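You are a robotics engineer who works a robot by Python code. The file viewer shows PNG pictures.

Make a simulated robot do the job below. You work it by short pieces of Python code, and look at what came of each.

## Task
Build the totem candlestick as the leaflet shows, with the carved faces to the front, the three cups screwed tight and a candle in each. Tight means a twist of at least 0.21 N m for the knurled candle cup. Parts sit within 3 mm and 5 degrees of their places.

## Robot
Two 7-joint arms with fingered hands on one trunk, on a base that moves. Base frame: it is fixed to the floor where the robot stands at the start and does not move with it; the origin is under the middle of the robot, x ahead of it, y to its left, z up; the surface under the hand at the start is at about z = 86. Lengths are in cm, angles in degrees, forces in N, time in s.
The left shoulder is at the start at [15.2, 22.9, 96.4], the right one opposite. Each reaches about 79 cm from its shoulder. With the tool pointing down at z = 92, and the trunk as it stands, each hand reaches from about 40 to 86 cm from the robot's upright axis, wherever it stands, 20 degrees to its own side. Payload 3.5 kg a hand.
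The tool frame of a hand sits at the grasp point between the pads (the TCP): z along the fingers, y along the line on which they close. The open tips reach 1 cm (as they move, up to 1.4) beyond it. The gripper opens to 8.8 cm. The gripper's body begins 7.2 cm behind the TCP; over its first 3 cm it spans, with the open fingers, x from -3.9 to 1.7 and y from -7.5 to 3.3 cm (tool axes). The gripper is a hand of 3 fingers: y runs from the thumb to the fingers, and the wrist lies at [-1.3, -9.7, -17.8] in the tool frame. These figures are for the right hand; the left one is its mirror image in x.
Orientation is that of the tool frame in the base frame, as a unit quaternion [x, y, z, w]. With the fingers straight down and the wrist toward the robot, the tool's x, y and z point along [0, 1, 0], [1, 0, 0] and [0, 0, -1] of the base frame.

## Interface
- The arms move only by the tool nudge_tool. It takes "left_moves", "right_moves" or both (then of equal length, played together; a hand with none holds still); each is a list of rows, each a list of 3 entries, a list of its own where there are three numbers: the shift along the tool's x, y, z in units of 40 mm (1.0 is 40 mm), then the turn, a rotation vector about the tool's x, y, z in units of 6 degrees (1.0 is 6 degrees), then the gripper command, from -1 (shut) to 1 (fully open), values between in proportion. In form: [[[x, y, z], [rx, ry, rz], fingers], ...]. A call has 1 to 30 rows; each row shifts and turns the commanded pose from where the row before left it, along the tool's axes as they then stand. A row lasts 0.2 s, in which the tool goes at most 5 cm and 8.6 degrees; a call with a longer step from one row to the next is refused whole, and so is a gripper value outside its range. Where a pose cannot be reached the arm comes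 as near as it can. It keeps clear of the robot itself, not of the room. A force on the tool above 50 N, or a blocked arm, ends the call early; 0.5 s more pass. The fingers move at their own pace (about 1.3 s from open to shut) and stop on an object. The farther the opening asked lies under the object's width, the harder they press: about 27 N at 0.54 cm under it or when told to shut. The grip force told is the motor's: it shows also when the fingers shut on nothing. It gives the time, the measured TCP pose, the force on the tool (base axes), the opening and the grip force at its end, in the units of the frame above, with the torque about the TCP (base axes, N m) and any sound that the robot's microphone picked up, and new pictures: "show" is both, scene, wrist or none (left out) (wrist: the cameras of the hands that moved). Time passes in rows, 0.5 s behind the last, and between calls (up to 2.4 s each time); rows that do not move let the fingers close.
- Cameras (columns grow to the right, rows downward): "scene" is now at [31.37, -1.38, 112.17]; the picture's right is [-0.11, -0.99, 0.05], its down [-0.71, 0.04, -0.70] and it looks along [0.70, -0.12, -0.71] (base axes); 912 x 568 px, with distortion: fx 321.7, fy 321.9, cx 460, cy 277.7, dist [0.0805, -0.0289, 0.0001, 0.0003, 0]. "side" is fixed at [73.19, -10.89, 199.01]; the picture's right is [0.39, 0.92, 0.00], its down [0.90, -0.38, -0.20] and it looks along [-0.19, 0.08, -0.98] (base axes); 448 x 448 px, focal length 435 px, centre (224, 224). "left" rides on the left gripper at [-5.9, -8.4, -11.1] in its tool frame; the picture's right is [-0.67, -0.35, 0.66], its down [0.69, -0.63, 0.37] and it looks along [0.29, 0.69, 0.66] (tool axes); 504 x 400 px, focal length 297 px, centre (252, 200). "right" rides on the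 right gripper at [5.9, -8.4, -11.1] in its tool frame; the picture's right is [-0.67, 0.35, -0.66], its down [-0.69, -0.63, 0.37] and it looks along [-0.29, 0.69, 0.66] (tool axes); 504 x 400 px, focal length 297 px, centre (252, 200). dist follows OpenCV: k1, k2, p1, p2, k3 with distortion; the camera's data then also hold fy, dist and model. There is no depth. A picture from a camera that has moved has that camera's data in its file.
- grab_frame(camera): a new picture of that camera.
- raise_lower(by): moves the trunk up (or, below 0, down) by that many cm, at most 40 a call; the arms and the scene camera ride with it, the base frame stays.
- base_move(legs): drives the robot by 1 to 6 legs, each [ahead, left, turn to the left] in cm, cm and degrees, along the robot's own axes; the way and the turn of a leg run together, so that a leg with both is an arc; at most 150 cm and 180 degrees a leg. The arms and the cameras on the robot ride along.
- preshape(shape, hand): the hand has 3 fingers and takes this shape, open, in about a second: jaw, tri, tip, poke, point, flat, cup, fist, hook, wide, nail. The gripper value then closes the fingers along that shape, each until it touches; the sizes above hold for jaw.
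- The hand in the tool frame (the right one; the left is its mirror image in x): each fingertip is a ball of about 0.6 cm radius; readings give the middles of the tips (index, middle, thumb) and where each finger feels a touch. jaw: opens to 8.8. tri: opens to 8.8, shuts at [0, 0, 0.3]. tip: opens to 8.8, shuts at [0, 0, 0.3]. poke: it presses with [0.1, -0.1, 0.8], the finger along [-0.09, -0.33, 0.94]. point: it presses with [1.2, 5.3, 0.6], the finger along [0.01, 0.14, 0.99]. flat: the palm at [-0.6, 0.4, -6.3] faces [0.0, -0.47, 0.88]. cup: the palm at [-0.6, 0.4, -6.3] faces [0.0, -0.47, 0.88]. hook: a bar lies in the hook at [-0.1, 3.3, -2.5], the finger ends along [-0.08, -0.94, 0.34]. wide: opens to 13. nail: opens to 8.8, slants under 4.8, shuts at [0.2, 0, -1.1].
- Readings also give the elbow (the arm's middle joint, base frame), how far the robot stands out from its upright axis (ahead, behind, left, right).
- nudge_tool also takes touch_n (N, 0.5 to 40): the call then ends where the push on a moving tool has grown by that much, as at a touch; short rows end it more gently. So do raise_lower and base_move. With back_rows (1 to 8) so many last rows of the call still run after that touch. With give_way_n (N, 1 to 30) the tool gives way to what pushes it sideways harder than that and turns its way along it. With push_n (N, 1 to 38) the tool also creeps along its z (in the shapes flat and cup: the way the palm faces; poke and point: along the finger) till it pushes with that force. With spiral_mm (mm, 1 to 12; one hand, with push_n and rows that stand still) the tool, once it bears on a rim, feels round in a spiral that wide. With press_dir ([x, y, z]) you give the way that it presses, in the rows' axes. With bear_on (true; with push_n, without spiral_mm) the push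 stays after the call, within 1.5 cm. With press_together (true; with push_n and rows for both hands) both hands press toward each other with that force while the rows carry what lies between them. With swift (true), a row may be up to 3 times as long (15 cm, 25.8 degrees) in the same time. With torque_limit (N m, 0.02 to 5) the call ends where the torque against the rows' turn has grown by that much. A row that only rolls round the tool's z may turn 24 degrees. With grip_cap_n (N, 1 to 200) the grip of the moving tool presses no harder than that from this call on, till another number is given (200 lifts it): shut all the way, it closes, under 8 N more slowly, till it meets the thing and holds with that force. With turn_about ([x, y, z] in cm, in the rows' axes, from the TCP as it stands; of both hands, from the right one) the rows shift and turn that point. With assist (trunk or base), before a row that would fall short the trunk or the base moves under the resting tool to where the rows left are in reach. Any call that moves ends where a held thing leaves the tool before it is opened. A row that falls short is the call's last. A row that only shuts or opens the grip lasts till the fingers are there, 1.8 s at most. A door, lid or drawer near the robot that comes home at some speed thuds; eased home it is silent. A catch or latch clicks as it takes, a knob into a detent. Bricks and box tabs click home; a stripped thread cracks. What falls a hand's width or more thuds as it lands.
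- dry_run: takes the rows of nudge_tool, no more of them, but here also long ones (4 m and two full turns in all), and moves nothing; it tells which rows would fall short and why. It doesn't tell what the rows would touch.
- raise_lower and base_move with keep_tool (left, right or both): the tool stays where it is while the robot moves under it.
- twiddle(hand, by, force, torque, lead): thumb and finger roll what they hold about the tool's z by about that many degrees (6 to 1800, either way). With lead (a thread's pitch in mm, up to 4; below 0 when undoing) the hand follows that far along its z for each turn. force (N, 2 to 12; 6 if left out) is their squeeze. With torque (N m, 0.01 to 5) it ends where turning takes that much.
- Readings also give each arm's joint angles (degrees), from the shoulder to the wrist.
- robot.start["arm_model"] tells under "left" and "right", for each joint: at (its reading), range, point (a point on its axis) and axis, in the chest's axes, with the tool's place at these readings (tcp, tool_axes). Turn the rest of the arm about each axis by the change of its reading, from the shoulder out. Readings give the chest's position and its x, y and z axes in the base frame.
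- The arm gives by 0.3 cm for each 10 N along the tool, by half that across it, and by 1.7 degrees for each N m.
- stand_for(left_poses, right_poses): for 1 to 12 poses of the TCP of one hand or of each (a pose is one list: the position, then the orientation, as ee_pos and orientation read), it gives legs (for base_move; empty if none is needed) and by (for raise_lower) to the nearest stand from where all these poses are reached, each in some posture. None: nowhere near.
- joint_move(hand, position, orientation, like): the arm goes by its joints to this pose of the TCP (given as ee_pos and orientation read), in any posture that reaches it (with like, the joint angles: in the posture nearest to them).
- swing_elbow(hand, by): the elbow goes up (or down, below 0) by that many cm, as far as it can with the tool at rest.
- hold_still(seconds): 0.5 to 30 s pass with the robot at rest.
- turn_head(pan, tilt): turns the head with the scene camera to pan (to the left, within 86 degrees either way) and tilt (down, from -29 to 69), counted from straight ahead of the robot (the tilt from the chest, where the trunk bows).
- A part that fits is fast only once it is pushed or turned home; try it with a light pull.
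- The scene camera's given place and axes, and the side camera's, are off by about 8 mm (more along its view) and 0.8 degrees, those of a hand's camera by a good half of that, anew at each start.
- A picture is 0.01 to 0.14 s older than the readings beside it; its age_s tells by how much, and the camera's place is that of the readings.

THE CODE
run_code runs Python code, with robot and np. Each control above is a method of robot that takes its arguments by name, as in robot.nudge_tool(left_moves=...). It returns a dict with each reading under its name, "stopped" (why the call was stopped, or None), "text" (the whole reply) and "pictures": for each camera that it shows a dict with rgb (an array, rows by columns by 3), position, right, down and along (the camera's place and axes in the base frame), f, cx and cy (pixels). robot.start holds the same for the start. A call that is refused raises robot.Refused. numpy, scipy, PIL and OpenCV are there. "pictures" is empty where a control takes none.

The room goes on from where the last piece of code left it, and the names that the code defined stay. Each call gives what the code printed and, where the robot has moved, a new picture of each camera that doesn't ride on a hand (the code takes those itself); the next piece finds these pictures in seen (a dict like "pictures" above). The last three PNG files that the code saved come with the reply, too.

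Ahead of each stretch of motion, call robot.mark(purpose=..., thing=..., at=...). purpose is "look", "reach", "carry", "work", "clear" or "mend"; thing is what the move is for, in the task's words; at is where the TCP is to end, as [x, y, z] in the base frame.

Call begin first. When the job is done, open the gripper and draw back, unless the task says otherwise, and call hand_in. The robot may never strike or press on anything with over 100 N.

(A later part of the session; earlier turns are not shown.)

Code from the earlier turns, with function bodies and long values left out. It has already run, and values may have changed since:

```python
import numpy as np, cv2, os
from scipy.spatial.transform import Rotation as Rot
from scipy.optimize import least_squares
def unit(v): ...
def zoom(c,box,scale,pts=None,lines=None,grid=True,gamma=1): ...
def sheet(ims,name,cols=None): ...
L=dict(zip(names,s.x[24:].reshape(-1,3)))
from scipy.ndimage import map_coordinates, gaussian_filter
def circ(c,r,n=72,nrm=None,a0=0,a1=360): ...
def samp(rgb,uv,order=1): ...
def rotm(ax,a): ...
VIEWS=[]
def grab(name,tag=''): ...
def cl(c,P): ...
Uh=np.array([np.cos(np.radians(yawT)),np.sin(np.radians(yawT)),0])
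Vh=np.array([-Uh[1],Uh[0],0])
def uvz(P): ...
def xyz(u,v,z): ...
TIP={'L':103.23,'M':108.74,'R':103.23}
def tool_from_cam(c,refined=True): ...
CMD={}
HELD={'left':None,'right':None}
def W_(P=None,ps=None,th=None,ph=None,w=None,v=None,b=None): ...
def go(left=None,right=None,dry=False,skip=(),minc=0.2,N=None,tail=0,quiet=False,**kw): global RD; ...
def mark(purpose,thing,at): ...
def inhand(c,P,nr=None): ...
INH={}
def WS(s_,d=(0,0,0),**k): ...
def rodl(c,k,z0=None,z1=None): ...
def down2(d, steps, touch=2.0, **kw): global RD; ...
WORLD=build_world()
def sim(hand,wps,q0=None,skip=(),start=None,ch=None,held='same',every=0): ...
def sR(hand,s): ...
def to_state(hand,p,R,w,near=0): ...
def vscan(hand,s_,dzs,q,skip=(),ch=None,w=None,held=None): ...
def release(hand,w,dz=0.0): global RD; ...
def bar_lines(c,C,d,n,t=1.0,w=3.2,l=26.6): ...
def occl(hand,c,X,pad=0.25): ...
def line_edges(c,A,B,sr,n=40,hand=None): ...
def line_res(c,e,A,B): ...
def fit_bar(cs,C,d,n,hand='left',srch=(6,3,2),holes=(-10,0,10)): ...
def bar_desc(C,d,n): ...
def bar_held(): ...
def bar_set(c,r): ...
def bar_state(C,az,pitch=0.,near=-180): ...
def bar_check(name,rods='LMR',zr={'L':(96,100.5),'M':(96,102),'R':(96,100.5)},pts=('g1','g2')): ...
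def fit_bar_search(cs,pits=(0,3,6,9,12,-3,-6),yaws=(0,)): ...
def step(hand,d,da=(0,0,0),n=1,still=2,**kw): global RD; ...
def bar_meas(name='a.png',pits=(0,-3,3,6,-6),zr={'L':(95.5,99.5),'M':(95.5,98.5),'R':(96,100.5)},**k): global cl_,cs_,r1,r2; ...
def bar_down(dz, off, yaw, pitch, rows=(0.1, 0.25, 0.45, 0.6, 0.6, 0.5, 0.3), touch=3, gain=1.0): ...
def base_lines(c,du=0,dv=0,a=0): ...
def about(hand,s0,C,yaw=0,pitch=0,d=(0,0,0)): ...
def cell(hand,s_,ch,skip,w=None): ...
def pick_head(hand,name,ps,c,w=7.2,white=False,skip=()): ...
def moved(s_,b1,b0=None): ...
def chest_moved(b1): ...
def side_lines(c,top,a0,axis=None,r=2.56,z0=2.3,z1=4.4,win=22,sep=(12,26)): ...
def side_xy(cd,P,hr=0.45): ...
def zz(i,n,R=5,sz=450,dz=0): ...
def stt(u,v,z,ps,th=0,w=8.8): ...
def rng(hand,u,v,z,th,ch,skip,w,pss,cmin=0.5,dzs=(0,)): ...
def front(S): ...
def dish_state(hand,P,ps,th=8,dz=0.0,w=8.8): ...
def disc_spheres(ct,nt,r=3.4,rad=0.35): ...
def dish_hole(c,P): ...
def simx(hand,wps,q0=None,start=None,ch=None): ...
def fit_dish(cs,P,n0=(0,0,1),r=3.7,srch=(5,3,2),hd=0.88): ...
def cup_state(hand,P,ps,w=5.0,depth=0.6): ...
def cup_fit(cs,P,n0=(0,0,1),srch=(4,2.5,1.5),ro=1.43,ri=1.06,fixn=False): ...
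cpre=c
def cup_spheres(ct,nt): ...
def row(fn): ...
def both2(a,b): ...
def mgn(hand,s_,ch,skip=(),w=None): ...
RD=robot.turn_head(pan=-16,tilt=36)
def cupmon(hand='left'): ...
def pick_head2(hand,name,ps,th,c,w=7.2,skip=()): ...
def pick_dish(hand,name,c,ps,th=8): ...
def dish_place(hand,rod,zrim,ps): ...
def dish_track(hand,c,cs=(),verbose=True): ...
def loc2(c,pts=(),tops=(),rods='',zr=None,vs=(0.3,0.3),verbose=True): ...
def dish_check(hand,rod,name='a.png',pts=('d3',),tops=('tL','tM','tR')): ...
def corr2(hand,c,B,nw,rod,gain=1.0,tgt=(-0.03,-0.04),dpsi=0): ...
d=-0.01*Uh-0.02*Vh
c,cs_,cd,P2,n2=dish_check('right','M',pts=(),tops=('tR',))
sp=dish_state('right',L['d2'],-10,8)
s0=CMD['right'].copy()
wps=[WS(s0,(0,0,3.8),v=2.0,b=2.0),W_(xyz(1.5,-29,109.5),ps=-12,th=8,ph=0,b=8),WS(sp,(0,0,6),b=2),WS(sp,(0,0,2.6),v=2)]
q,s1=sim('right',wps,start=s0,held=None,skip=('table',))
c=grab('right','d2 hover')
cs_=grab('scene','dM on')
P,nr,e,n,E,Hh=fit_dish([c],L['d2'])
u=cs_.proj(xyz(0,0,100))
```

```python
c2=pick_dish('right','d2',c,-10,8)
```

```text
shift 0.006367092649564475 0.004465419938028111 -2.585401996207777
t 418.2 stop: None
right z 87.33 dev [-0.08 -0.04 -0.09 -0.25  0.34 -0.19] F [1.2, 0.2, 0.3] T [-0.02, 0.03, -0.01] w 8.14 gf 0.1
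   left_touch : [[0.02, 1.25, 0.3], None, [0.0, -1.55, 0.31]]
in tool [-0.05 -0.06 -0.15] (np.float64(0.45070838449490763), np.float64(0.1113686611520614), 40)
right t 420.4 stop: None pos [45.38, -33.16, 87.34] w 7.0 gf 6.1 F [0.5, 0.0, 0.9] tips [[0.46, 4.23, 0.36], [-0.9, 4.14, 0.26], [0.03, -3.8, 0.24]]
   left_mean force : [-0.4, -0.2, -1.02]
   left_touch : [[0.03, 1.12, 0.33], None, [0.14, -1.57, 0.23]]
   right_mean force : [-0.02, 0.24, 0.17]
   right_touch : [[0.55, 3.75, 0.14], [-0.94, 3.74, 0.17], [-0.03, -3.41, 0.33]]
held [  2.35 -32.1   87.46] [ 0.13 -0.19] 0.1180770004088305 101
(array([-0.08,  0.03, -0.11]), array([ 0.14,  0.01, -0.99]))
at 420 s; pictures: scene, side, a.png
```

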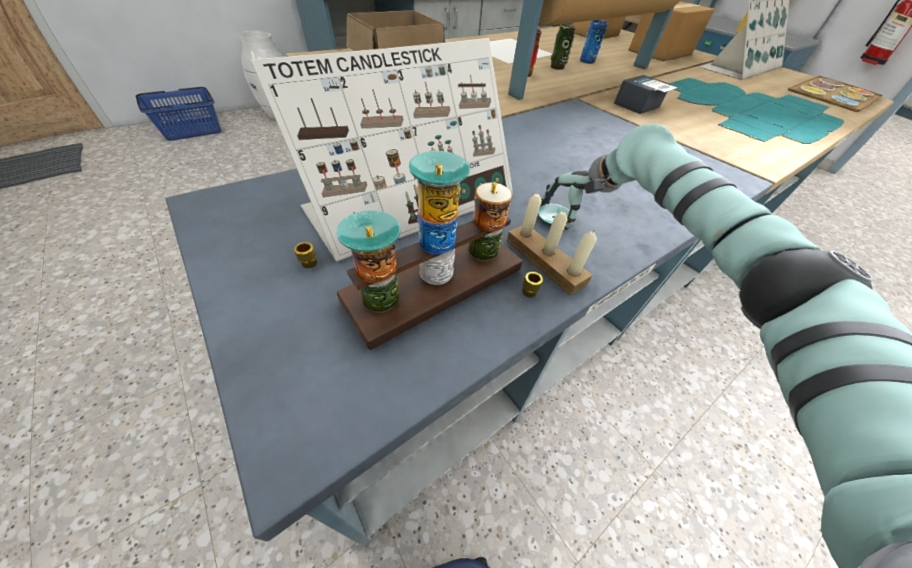

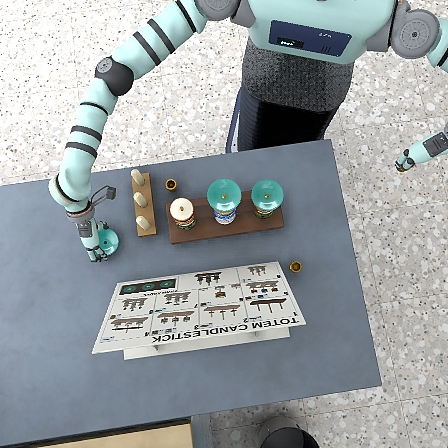

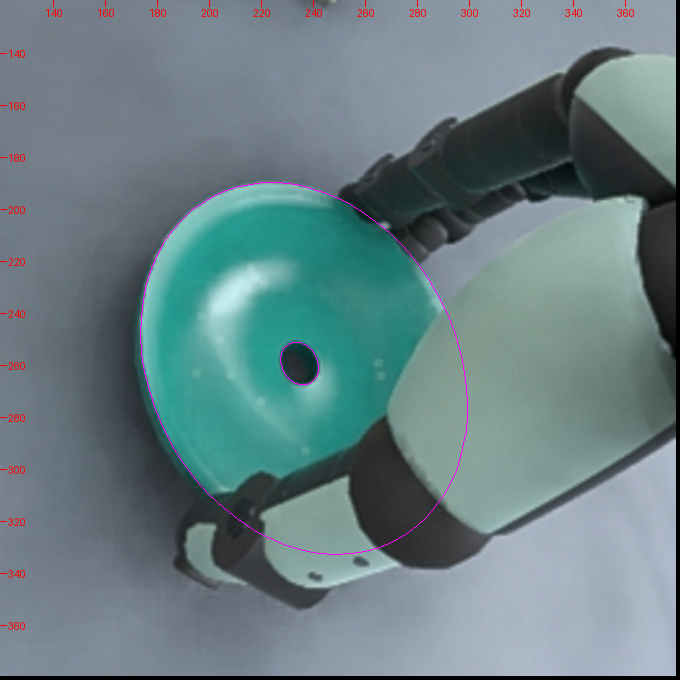

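```python
sq=dish_place('right','R',104.8,-5)
s0=CMD['right'].copy()
wps=[WS(s0,(0,0,18.5),b=6,v=3.5),WS(sq,(0,0,2.4),b=2.5,v=3),WS(sq,v=1.2)]
print(simx('right',wps)[0])
mark('carry','teal dish',sq[:3])
go(right=wps,skip=('table',),minc=0.6,tail=1)
c,cs_,cd,P2,n2=dish_check('right','R',pts=(),tops=())
```

```text
elb min [-34. -21. 105.] end [-36. -22. 113.] mg [43.  4.] e 0.0 q [ 86.  70. -48.  96. 107. -86.  59.]
right rows 16 clear [(0.9, 'rodR', 73, 15), (3.6, 'k2', 35, 0), (5.7, 'hR2', 56, 10), (6.2, 'rack', 55, 2)] ik 0.02 q [ 86.  70. -48.  96. 107. -86.  59.]
right t 424.9 uvz [  0.03  -9.9  104.48] ang [-5.22  8.09 -0.67] w 6.64 gf 6.1 dev [ 0.04 -0.02 -0.22 -0.22 -0.04 -0.31] F [-0.3, -0.6, -0.7] T [-0.01, -0.01, -0.02] q [87.4, 71.2, -49.7, 97.6, 108.0, -84.8, 59.7]
   left_touch : [[0.07, 1.23, 0.35], None, [-0.07, -1.53, 0.19]]
   right_touch : [[0.45, 3.84, 0.03], [-0.82, 3.84, -0.39], [-0.07, -3.21, 0.19]]
   right joints allow a turn about the tool's z of : [110.0, -90.0]
right dish R dv [-0.04 -0.06  0.17 -0.14  0.03  0.12] n 17 rms 0.8
scene  dv [-0.06  0.07  0.01 -0.01  0.04 -0.04] n 23 rms 0.16
dish [  0.08 -10.18 104.7 ] tilt [-0.22  9.52] fit 0.3 37 slip [-0.1   0.01  0.04] [ 9.24 -0.78  2.11]
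 wrist: bottom off [ 0.08 -0.42] gap 0.41
 two views: bottom off [ 0.31 -0.55] gap 0.63 tilt [-1.34 19.02] 0.22 128 [60, 71, 36, 28]
at 425 s; pictures: scene, side, a.png
```

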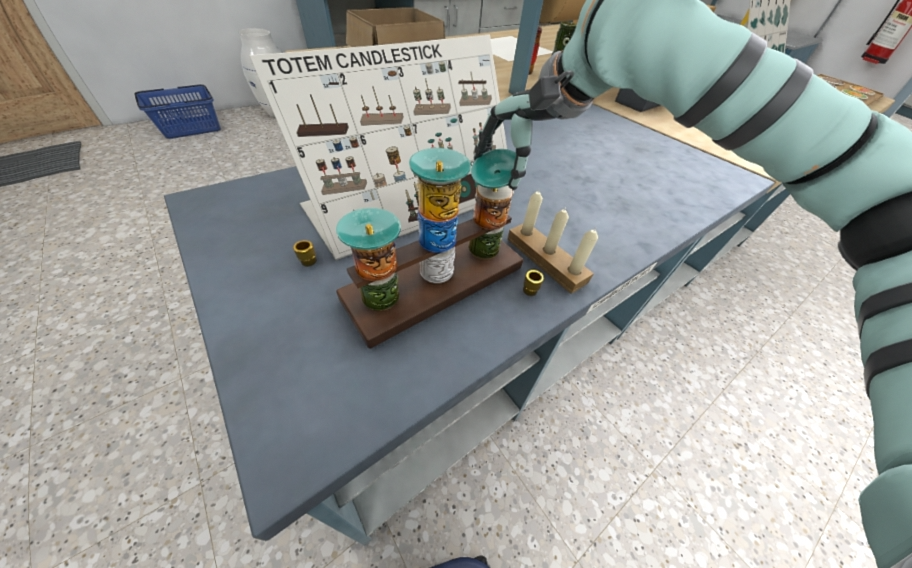

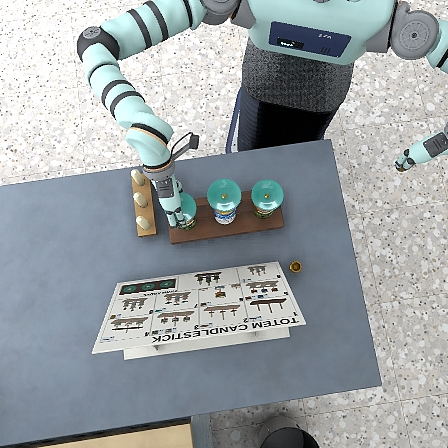

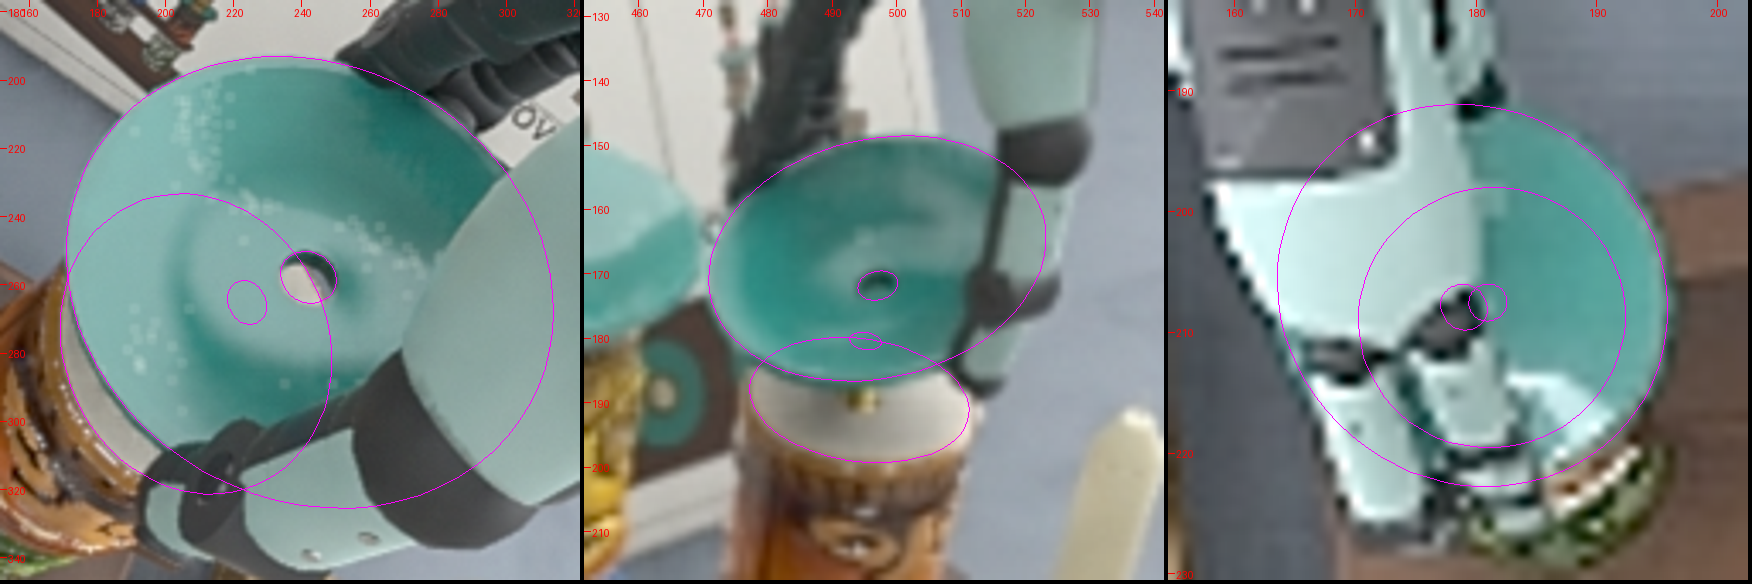

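```python
INH['right']=inhand(c,P2,n2)
c,cs_,cd,P2,n2=dish_check('right','R',pts=(),tops=())
print(RD['right_fingertips'])
d=corr2('right',c,P2-1.39*n2,n2,'R',1.0)
s1=CMD['right']+np.r_[d,0]; print(vscan('right',s1,[0,-2],RD['right_joint angles'],skip=('table',),w=6.7)[0])
```

```text
right dish R dv [-0.04 -0.07  0.17 -0.13  0.03  0.12] n 17 rms 0.8
scene  dv [-0.06  0.07  0.01 -0.01  0.04 -0.04] n 23 rms 0.16
dish [  0.25 -10.08 104.91] tilt [-1.34 18.69] fit 0.19 71 slip [ 0.   -0.04 -0.05] [-0.31  0.03 -0.16]
 wrist: bottom off [ 0.27 -0.54] gap 0.68
 two views: bottom off [ 0.3  -0.55] gap 0.65 tilt [-1.36 19.28] 0.25 133 [57, 73, 37, 39]
[[0.46, 4.31, 0.39], [-0.89, 3.77, 0.23], [-0.12, -3.68, 0.3]]
corr uv -0.30076593753369624 0.12390263005612064 [ 0.13  0.29 19.1   3.01]
e0.0 mg41(j5) q[79, 72, -45, 91, 121, -76, 51] elb[-37, -23, 111] [(0.3, 'hR2', 20), (2.6, 'rodR', 20), (5.7, 'bar', 20)]
at 425 s; pictures: a.png
```

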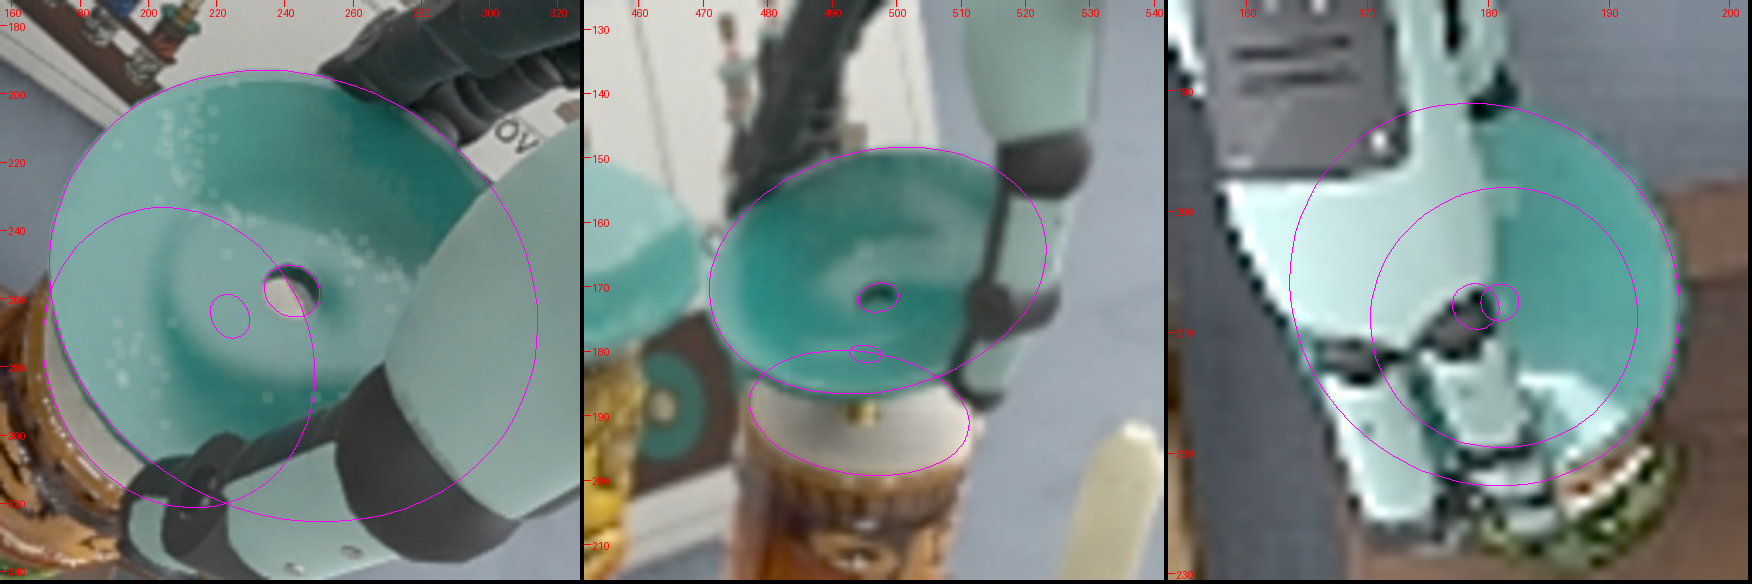

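```python
mark('mend','teal dish',s1[:3])
step('right',d[:3]+[0,0,-0.1],d[3:6],n=5,still=1,touch_n=2.5)
print(RD.get('right_touch'))
c,cs_,cd,P2,n2=dish_check('right','R',pts=(),tops=())
```

```text
t 426.4 None F uvz [-0.56 -1.07 -0.9 ] uvz [ -0.25 -10.03 104.66] [-5.17 27.6   2.17] w 6.53
[[0.44, 3.78, -0.04], [-0.76, 3.76, -0.41], [-0.07, -3.26, 0.23]]
right dish R dv [-0.02 -0.02 -0.08  0.02  0.02  0.01] n 22 rms 0.1
scene  dv [-0.07  0.06  0.02  0.02  0.04 -0.06] n 25 rms 0.3
dish [ -0.03 -10.09 104.97] tilt [-0.31  2.2 ] fit 0.15 88 slip [ 0.04 -0.07 -0.02] [ 2.34 -0.33  1.28]
 wrist: bottom off [-0.03 -0.15] gap 0.65
 two views: bottom off [-0.03 -0.15] gap 0.65 tilt [-0.07  2.77] 0.26 156 [64, 72, 40, 40]
at 426 s; pictures: scene, side, a.png
```

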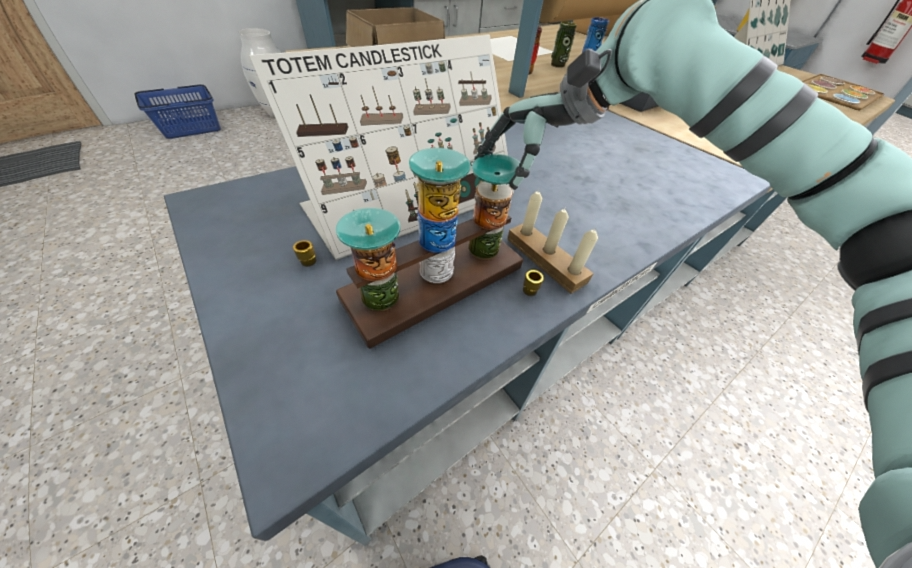

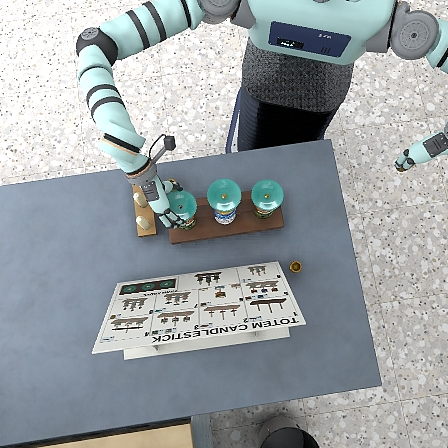

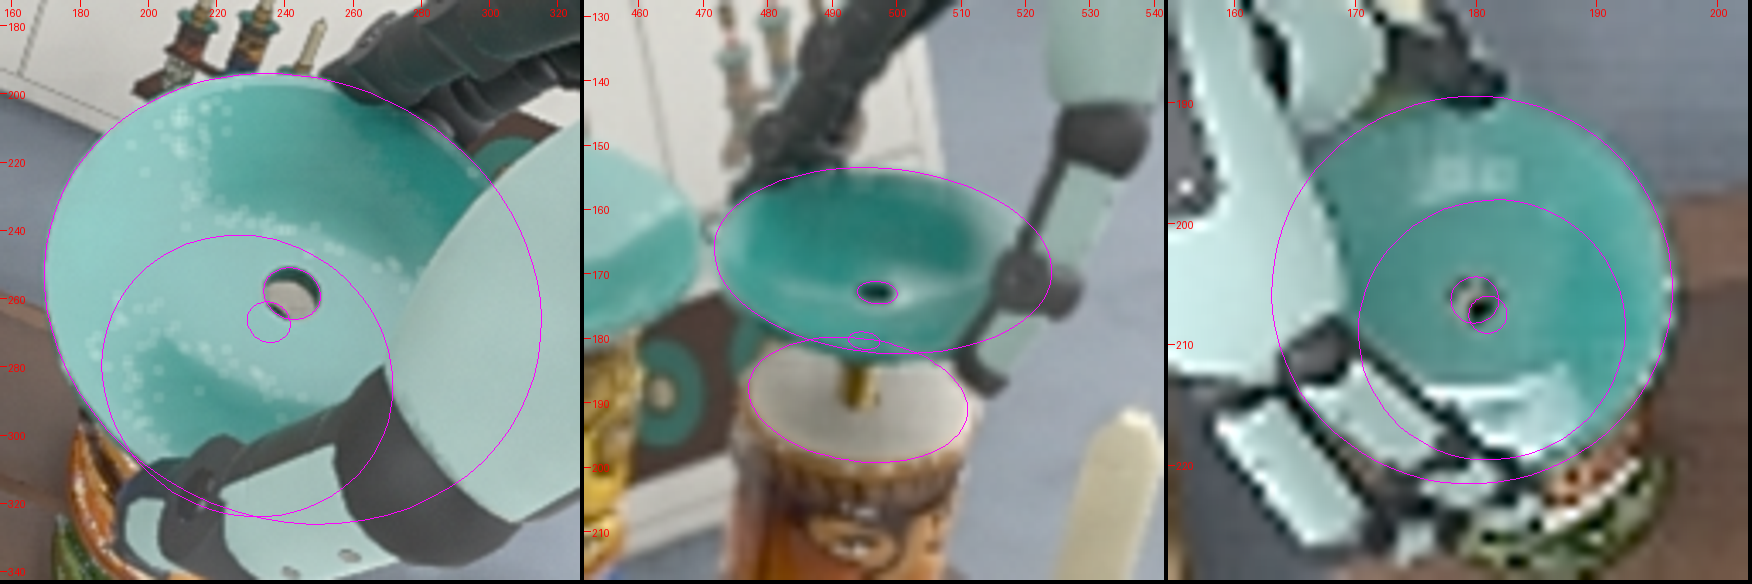

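```python
d=corr2('right',c,P2-1.39*n2,n2,'R',1.0,tgt=(-0.03,-0.04)); d[2]=-1.9
mark('carry','teal dish',CMD['right'][:3]+d[:3])
down2({'right':tuple(d)},[0.12,0.18,0.2,0.2,0.3,0.35,0.3,0.25],touch=2.0)
c,cs_,cd,P2,n2=dish_check('right','R',pts=(),tops=())
```

```text
corr uv -0.0003414560253127465 0.05622090846276263 [0.01 0.11 2.76 0.31]
t 428.4 stop: None
right z 102.84 dev [-0.06 -0.22  0.01 -0.51  0.01 -0.29] F [-0.4, -0.1, -0.3] T [0.0, 0.0, 0.01] w 6.27 gf 5.7
   left_touch : [[0.0, 1.34, 0.33], None, [0.04, -1.49, 0.34]]
   right_touch : [[0.5, 3.73, 0.11], [-0.74, 3.82, -0.38], [-0.1, -3.19, 0.23]]
right dish R dv [ 0.07 -0.05  0.06 -0.08 -0.02  0.05] n 23 rms 0.3
scene  dv [-0.1   0.06  0.01  0.03  0.02 -0.03] n 28 rms 0.25
dish [  0.02  -9.98 102.97] tilt [-0.66 -0.12] fit 0.17 72 slip [-0.05  0.14  0.09] [ 0.11 -0.56  0.09]
 wrist: bottom off [0.02 0.01] gap -1.34
 two views: bottom off [0.02 0.01] gap -1.32 tilt [-0.27  0.51] 0.32 125 [67, 84, 33, 36]
at 428 s; pictures: scene, side, a.png
```

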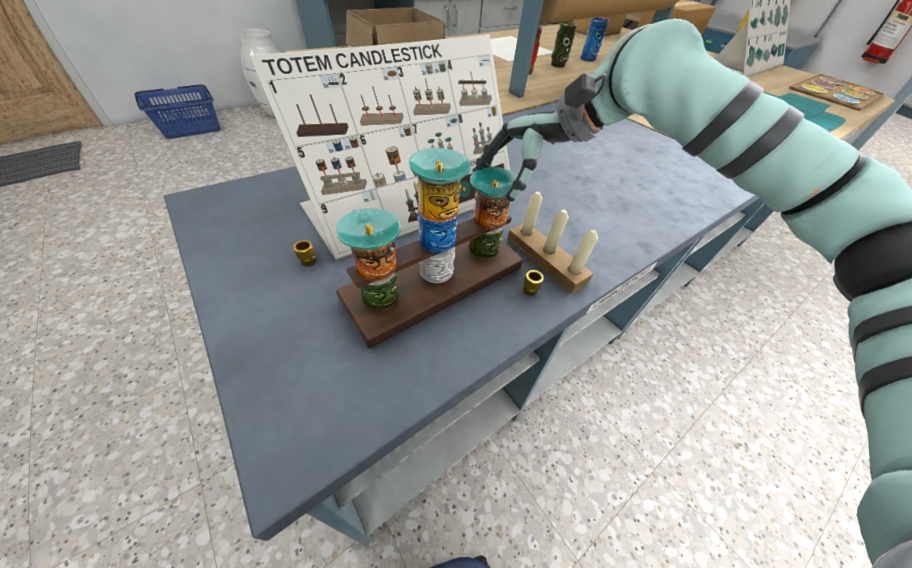

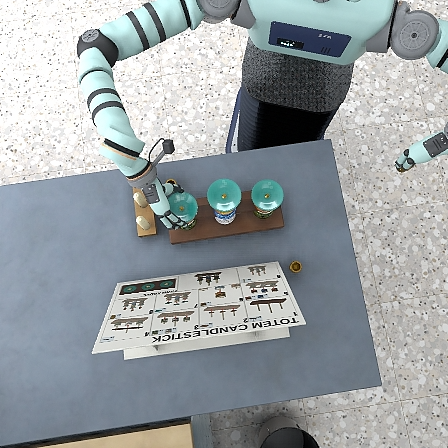

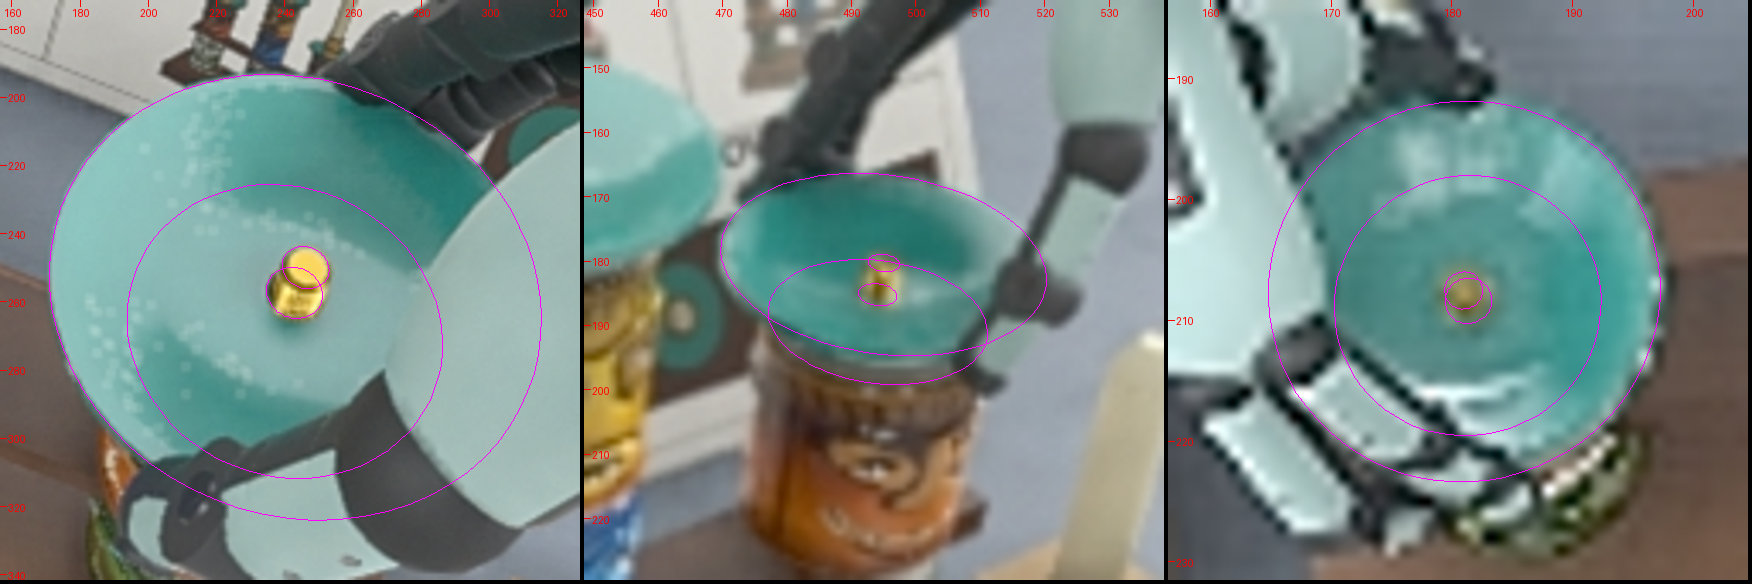

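```python
WB=(0.7,0.25,-0.95)
CUP=dict(ro=1.43,ri=1.06,h1=2.45,r2=1.2,H=3.64)
def cup_model(k,P,n,G=CUP):
    # contour pieces (3D points, kind) as seen from camera k
    n=unit(n); v=k.p-P; vr=v-n*(v@n); D=np.linalg.norm(vr); e1=vr/D; e2=np.cross(n,e1); out=[]
    ring=lambda r,z,a:P-n*z+r*(np.outer(np.cos(a),e1)+np.outer(np.sin(a),e2))
    a=np.linspace(0,2*np.pi,48,endpoint=False)
    if v@n>1: out.append(('in',ring(G['ri'],0,a),True))
    at=np.arccos(G['ro']/D); out.append(('top',ring(G['ro'],0.04,np.linspace(at,2*np.pi-at,26)),False))
    for sg in(1,-1):
        out.append(('side',np.array([ring(G['ro'],z,np.array([sg*at]))[0] for z in np.linspace(0.3,G['h1']-0.2,14)[::-sg]]),False))
        a2=np.arccos(G['r2']/D); zmin=G['h1']+0.15+0.75*max(0,v@n)/D
        if zmin<G['H']-0.3: out.append(('low',np.array([ring(G['r2'],z,np.array([sg*a2]))[0] for z in np.linspace(zmin,G['H']-0.1,6)[::-sg]]),False))
    a2=np.arccos(G['r2']/D); out.append(('bot',ring(G['r2'],G['H'],np.linspace(-a2,a2,24)),False))
    return out
def cup_edges(k,P,n,sr,G=CUP):
    o=[]; cen=k.proj(P-unit(n)*1.6)
    for kind,X,closed in cup_model(k,P,n,G):
        uv=k.proj(X); t=(np.roll(uv,-1,0)-np.roll(uv,1,0)) if closed else np.gradient(uv,axis=0); nn=np.stack([t[:,1],-t[:,0]],1); nn/=np.linalg.norm(nn,axis=1,keepdims=True)
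        if np.mean(np.sum((uv-(uv.mean(0) if closed else cen))*nn,1))<0: nn=-nn
        s=np.arange(-sr-1,sr+1.01,0.125); I=gaussian_filter(samp(k.rgb,uv[:,None,:]+s[None,:,None]*nn[:,None,:]),(0,4,0),mode='nearest')
        if kind=='in': g=np.gradient(I@np.array([0.6,0.6,0]),0.125,axis=1)
        else:
            I=I+12; g=-np.gradient(100*(I[...,0]*0.7+I[...,1]*0.3-I[...,2])/I.sum(2)**0.5/16,0.125,axis=1)
        g[:,:8]=0; g[:,-8:]=0; j=g.argmax(1); ok=(g.max(1)>(8 if kind=='in' else 3))&(j>8)&(j<len(s)-9)
        o.append((uv+s[j][:,None]*nn,nn,ok))
    return o
def cup_fit2(cs,P,n0=(0,0,1),srch=(4,2.5,1.5),G=CUP,free=(),sn=0.15):
    P=np.array(P,float); nr=unit(n0); G=dict(G); nn0=nr[:2]/nr[2]
    for sr in srch:
        Es=[cup_edges(k,P,nr,sr*(1 if k.name!='scene' else 0.6)+0.3,G) for k in cs]
        def f(x):
            n_=unit([x[3],x[4],1]); G2=dict(G,**{a:x[5+i] for i,a in enumerate(free)}); r=[]
            for k,E in zip(cs,Es):
                M=cup_model(k,x[:3],n_,G2)
                if len(M)!=len(E): M=cup_model(k,P,nr,G)
                for (kind,X,_),(e,nn,ok) in zip(M,E): r.append(np.sum((k.proj(X)-e)*nn,1)[ok])
            return np.r_[np.concatenate(r),(x[3:5]-nn0)/sn*0.3]
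        s=least_squares(f,np.r_[P,nr[:2]/nr[2],[G[a] for a in free]],loss='cauchy',f_scale=0.3); P=s.x[:3]; nr=unit([s.x[3],s.x[4],1]); G.update({a:s.x[5+i] for i,a in enumerate(free)})
    return P,nr,round(float(np.median(np.abs(s.fun))),2),int((np.abs(s.fun)<0.5).sum()),G,Es
def cup_show(k,P,n,m,sz=520,Es=None,G=CUP,extra=()):
    u=k.proj(P-1.8*unit(n)); return zoom(k,(u[0]-m,u[1]-m,u[0]+m,u[1]+m),sz/2/m,lines=[k.proj(np.r_[X,X[:1]] if cl__ else X) for _,X,cl__ in cup_model(k,P,n,G)]+list(extra),pts=None if Es is None else np.concatenate([e[ok][::2] for e,_,ok in Es]),gamma=0.7)
ims=[]
for k,P0 in ((cpre,xyz(39.04,-5.65,89.76)),([v for v in VIEWS if v.tag=='c3 hover'][0],xyz(38.97,-5.71,89.76)),(VIEWS[72],L['c1'])):
    o=cup_fit2([k],P0); print(uvz(o[0]),np.degrees([o[1]@Uh,o[1]@Vh]),o[2:4])
    o2=cup_fit2([k],P0,free=('r2','H','ri'),sn=0.001); print('   ',uvz(o2[0]),o2[2:5])
    ims.append(cup_show(k,o[0],o[1],60,Es=o[5][0]))
sheet(ims,'a.png')
```

```text
[39.07 -5.73 89.73] [-0.05  0.79] (0.19, 96)
code245:12: RuntimeWarning: invalid value encountered in arccos
  a2=np.arccos(G['r2']/D); zmin=G['h1']+0.15+0.75*max(0,v@n)/D
code245:14: RuntimeWarning: invalid value encountered in arccos
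  a2=np.arccos(G['r2']/D); out.append(('bot',ring(G['r2'],G['H'],np.linspace(-a2,a2,24)),False))
    [39.07 -5.82 89.64] (0.17, 99, {'ro': 1.43, 'ri': np.float64(1.0800727572180462), 'h1': 2.45, 'r2': np.float64(1.16586720974935), 'H': np.float64(3.716452510776226)})
[38.98 -5.71 89.81] [-0.04  0.61] (0.22, 105)
    [38.96 -5.59 90.  ] (0.08, 101, {'ro': 1.43, 'ri': np.float64(1.042480001133148), 'h1': 2.45, 'r2': np.float64(1.145103775720145), 'H': np.float64(3.615338975268803)})
[ -9.97 -12.85  89.68] [-0.16  0.35] (0.16, 106)
    [ -9.98 -12.81  89.71] (0.16, 109, {'ro': 1.43, 'ri': np.float64(1.0634525495367164), 'h1': 2.45, 'r2': np.float64(1.1837013923296054), 'H': np.float64(3.6168676955415253)})
at 428 s; pictures: a.png
```

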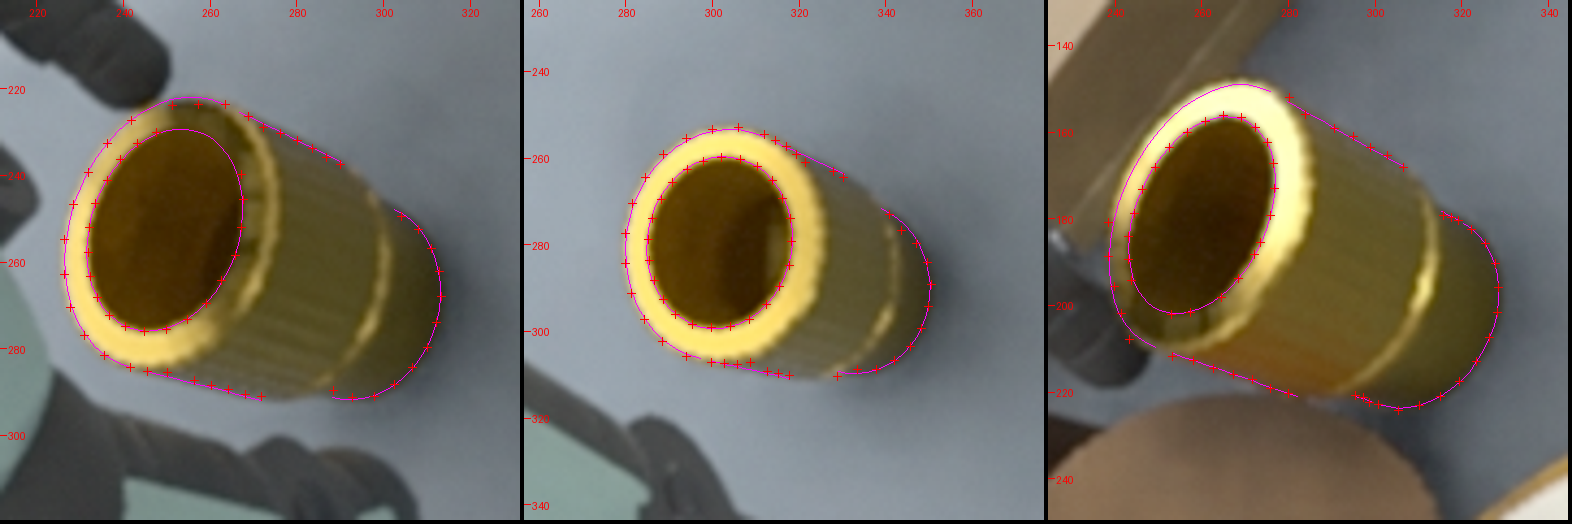

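```python
CUP.update(r2=1.17,H=3.62)
WORLD['dR']=('cyl',L['rodR'][:2].copy(),3.75,101.6,103.0)
kl=grab('left','cup'); p,R=tool_from_cam(kl); o=cup_fit2([kl],p+R@np.array([-0.03,-0.15,-0.65])); INH['left']=inhand(kl,o[0],o[1]); print(INH['left'],o[2:4],np.degrees([o[1]@Uh,o[1]@Vh]))
HELD['left']=cup_spheres(*INH['left'])
def cup_place(hand,rod,zbot,ps,level=True):
    ct,nt=INH[hand]
    a=least_squares(lambda a:(sR(hand,[0,0,0,ps,*a])@nt)[:2]*57.3,[0,0]).x if level else np.zeros(2)
    return np.r_[np.r_[L['rod'+rod][:2],zbot]-sR(hand,[0,0,0,ps,*a])@(ct-CUP['H']*nt),ps,a,0]
for ps0 in (20,0):
    sq=cup_place('left','L',103.6,ps0)
    wl=[W_(xyz(-1,16,110.5),ps=ps0-10,b=4),WS(sq,(0,0,2),b=1.5,v=3),WS(sq,v=1.2)]
    q,_=sim('left',wl,skip=('table','rodL','dL'))
    for ps in range(ps0,-91,-20):
        s_=cup_place('left','L',102.0,ps); t_,q=vscan('left',s_,[0.9,0],q,skip=('table','rodL'),w=2.6); print('   ',ps,t_)
s0=CMD['right'].copy(); s0[6]=8.8; R=sR('right',s0)
for ps in (0,15,30):
    sc=cup_state('right',L['c1'],ps,w=8.8)
    wr=[W_(s0[:3]-R[:,2]*3.5+[0,0,0.8],v=2,b=2),W_(xyz(-11,-12.5,106),ps=ps,th=5,ph=0,b=4),WS(sc,(0,0,4.6),v=2.5)]
    q,_=sim('right',wr,start=s0,held=None,skip=('table',)); print(vscan('right',sc,[2,0],q,skip=('table','c1'),w=5)[0])
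sheet([cup_show(kl,o[0],o[1],60,Es=o[5][0])],'a.png')
```

```text
(array([ 0.05, -0.17, -0.67]), array([-0.01,  0.01, -1.  ])) (0.19, 82) [-0.31 -0.83]
  left 15 [(1.8, 'hL2', 58, 15), (4.7, 'dM', 5, 15), (5.8, 'hM3', 55, 15), (11.9, 'bar', 58, 11)] ik 0.0 margin 9 j7 [ 130.   28.  -88.   82.  133. -128.  163.] elbow [ -8.  37. 126.]
    20 e0.0 mg8(j7) q[129, 28, -88, 84, 131, -126, 163] elb[-7, 37, 125] [(1.0, 'dL', 0), (2.4, 'hL2', 0), (4.4, 'dM', 7)]
    0 e0.0 mg26(j7) q[120, 34, -77, 93, 117, -123, 146] elb[-4, 40, 122] [(1.0, 'dL', 0), (2.4, 'hL2', 0), (5.2, 'dM', 17)]
    -20 e0.0 mg45(j4) q[111, 37, -66, 99, 106, -117, 123] elb[-2, 42, 118] [(1.0, 'dL', 0), (2.4, 'hL2', 0), (4.2, 'dM', 17)]
    -40 e0.0 mg43(j4) q[102, 39, -56, 101, 100, -109, 97] elb[-1, 44, 114] [(1.0, 'dL', 0), (2.4, 'hL2', 0), (3.3, 'dM', 16)]
    -60 e0.0 mg44(j4) q[95, 38, -48, 99, 101, -102, 70] elb[-1, 45, 111] [(1.0, 'dL', 0), (2.4, 'hL2', 0), (2.5, 'dM', 16)]
    -80 e0.0 mg49(j4) q[91, 36, -42, 94, 109, -99, 44] elb[-1, 45, 109] [(1.0, 'dL', 0), (2.2, 'dM', 16), (2.4, 'hL2', 0)]
  left 12 [(1.8, 'hL2', 58, 12), (4.8, 'dM', 55, 12), (5.8, 'hM3', 55, 12), (12.2, 'bar', 58, 8)] ik 0.0 margin 19 j5 [ 123.   34.  -78.   91.  119. -122.  144.] elbow [ -5.  40. 123.]
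    0 e0.0 mg26(j7) q[121, 34, -78, 93, 117, -122, 145] elb[-5, 40, 122] [(1.0, 'dL', 0), (2.4, 'hL2', 0), (5.2, 'dM', 17)]
    -20 e0.0 mg45(j4) q[112, 37, -67, 99, 106, -115, 123] elb[-2, 42, 118] [(1.0, 'dL', 0), (2.4, 'hL2', 0), (4.2, 'dM', 17)]
    -40 e0.0 mg43(j4) q[103, 39, -57, 101, 101, -107, 97] elb[-1, 44, 115] [(1.0, 'dL', 0), (2.4, 'hL2', 0), (3.3, 'dM', 16)]
    -60 e0.0 mg44(j4) q[96, 39, -49, 99, 102, -100, 70] elb[-1, 45, 111] [(1.0, 'dL', 0), (2.4, 'hL2', 0), (2.5, 'dM', 16)]
    -80 e0.0 mg49(j4) q[92, 37, -43, 94, 109, -98, 44] elb[-1, 45, 109] [(1.0, 'dL', 0), (2.2, 'dM', 16), (2.4, 'hL2', 0)]
  right 10 [(0.3, 'dR', 21, 0), (1.3, 'hR2', 20, 0), (2.1, 'hR', 13, 10), (2.8, 'bar', 13, 10)] ik 0.0 margin 24 j4 [ 63.  88. -45. 120.  94. -68.  53.] elbow [-46. -25. 111.]
e0.0 mg23(j4) q[58, 85, -47, 120, 85, -63, 53] elb[-46, -25, 109] [(0.7, 'base', 21), (3.3, 'hR', 16), (3.3, 'k3', 31)]
  right 11 [(0.3, 'dR', 21, 0), (1.3, 'hR2', 20, 0), (2.0, 'hR', 10, 11), (2.7, 'bar', 23, 11)] ik 0.0 margin 29 j4 [ 58.  86. -38. 115. 105. -66.  28.] elbow [-46. -25. 110.]
e0.0 mg28(j4) q[52, 83, -40, 115, 97, -61, 27] elb[-46, -25, 108] [(0.6, 'base', 21), (2.6, 'k3', 32), (3.1, 'wick3', 32)]
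  right 12 [(0.3, 'dR', 21, 0), (1.3, 'hR2', 20, 0), (1.9, 'hR', 23, 12), (2.6, 'rodR', 20, 4)] ik 0.0 margin 27 j5 [ 54.  81. -32. 109. 117. -73.   8.] elbow [-45. -25. 108.]
e0.0 mg34(j4) q[49, 79, -33, 109, 111, -68, 5] elb[-46, -25, 105] [(0.7, 'base', 21), (1.6, 'k3', 32), (2.0, 'wick3', 32)]
at 428 s; pictures: a.png
```

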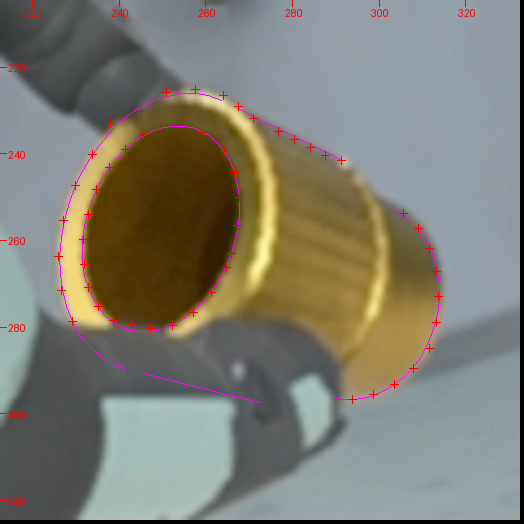

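```python
sc=cup_state('right',L['c1'],5,w=8.8)
mark('clear','teal dish',CMD['right'][:3]+[0,0,4])
release('right',8.8,dz=0.08)
s0=CMD['right'].copy(); R=sR('right',s0)
wr=[W_(s0[:3]-R[:,2]*3.5+[0,0,0.8],v=2,b=2),W_(xyz(-11,-12.5,106),ps=5,th=5,ph=0,b=4),WS(sc,(0,0,5),v=2.5)]
sq=cup_place('left','L',103.55,-5)
wl=[W_(xyz(-1,16,110.5),ps=-15,b=4),WS(sq,(0,0,2),b=1.5,v=3),WS(sq,v=1.2)]
mark('carry','candle cup',sq[:3])
go(left=wl,right=wr,skip=('table','rodL'),minc=0.2,tail=1)
def cup_check(hand,rod,name='a.png',tops=()):
    c=grab(hand,'cup '+rod); cs_=grab('scene'); cd=grab('side')
    loc2(c,(),tops); loc2(cs_,(),tops)
    p,R=tool_from_cam(c); ct,nt=INH[hand]; r0=uvz(L['rod'+rod])
    o=cup_fit2([c],p+R@ct,R@nt); B=o[0]-CUP['H']*o[1]; print(' wrist: bottom off',(uvz(B)-r0)[:2],'gap',round(B[2]-TIP[rod],2),'tilt',np.degrees([o[1]@Uh,o[1]@Vh]),o[2:4],'in hand',inhand(c,o[0],o[1]))
    o2=cup_fit2([c,cs_],o[0],o[1],srch=(3,2,1.5)); B=o2[0]-CUP['H']*o2[1]; print(' two:   bottom off',(uvz(B)-r0)[:2],'gap',round(B[2]-TIP[rod],2),'tilt',np.degrees([o2[1]@Uh,o2[1]@Vh]),o2[2:4])
    INH[hand]=inhand(c,o2[0],o2[1])
    sheet([cup_show(k,o2[0],o2[1],m,600,Es=E,extra=rodl(k,rod,TIP[rod]-0.85)+[cl(k,circ(np.r_[L['rod'+rod][:2],TIP[rod]+0.0],3.7))]) for k,m,E in ((c,85,o2[5][0]),(cs_,42,o2[5][1]))],name)
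    return c,cs_,cd,o2[0],o2[1]
c,cs_,cd,P2,n2=cup_check('left','L')
```

```text
right released t 433.7 None w 8.19 F [0.2, 0.0, -0.1] []
left rows 13 clear [(0.4, 'dL', 58, 12)] ik 0.02 q [ 121.   35.  -75.   93.  116. -121.  139.]
right rows 13 clear [(0.3, 'dR', 21, 0), (2.0, 'hR', 12, 12)] ik 0.01 q [ 62.  87. -43. 119.  98. -67.  44.]
left t 437.7 uvz [  0.15   9.78 106.26] ang [-4.95  0.49 -0.49] w 2.3 gf 10.1 dev [-0.04 -0.14 -0.25  0.05 -0.07 -0.06] F [0.0, 0.2, -0.1] T [0.0, -0.01, 0.03] q [121.1, 35.7, -75.4, 94.5, 116.4, -120.7, 139.9]
right t 437.7 uvz [ -9.82 -12.72  94.21] ang [ 4.68  0.11 -0.4 ] w 8.19 gf 0.2 dev [ 0.15  0.01  0.05 -0.32  0.11 -0.4 ] F [-0.5, -0.2, -0.4] T [-0.02, 0.03, 0.01] q [61.4, 87.8, -42.2, 119.8, 97.3, -67.3, 45.8]
   left_touch : [[0.01, 1.31, 0.24], None, [0.0, -1.49, 0.21]]
   left joints allow a turn about the tool's z of : [150.0, -50.0]
   right joints allow a turn about the tool's z of : [80.0, -90.0]
left cup L dv [ 0.01 -0.01 -0.01 -0.03  0.03  0.05] n 9 rms 0.14
scene  dv [-0.05  0.    0.05  0.04  0.07 -0.01] n 15 rms 0.19
 wrist: bottom off [-0.16 -0.2 ] gap 0.47 tilt [0.6  0.84] (0.18, 75) in hand (array([-0.03, -0.14, -0.67]), array([ 0.01,  0.02, -1.  ]))
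 two:   bottom off [-0.13 -0.2 ] gap 0.44 tilt [0.55 0.99] (0.23, 110)
at 440 s; pictures: scene, side, a.png
```

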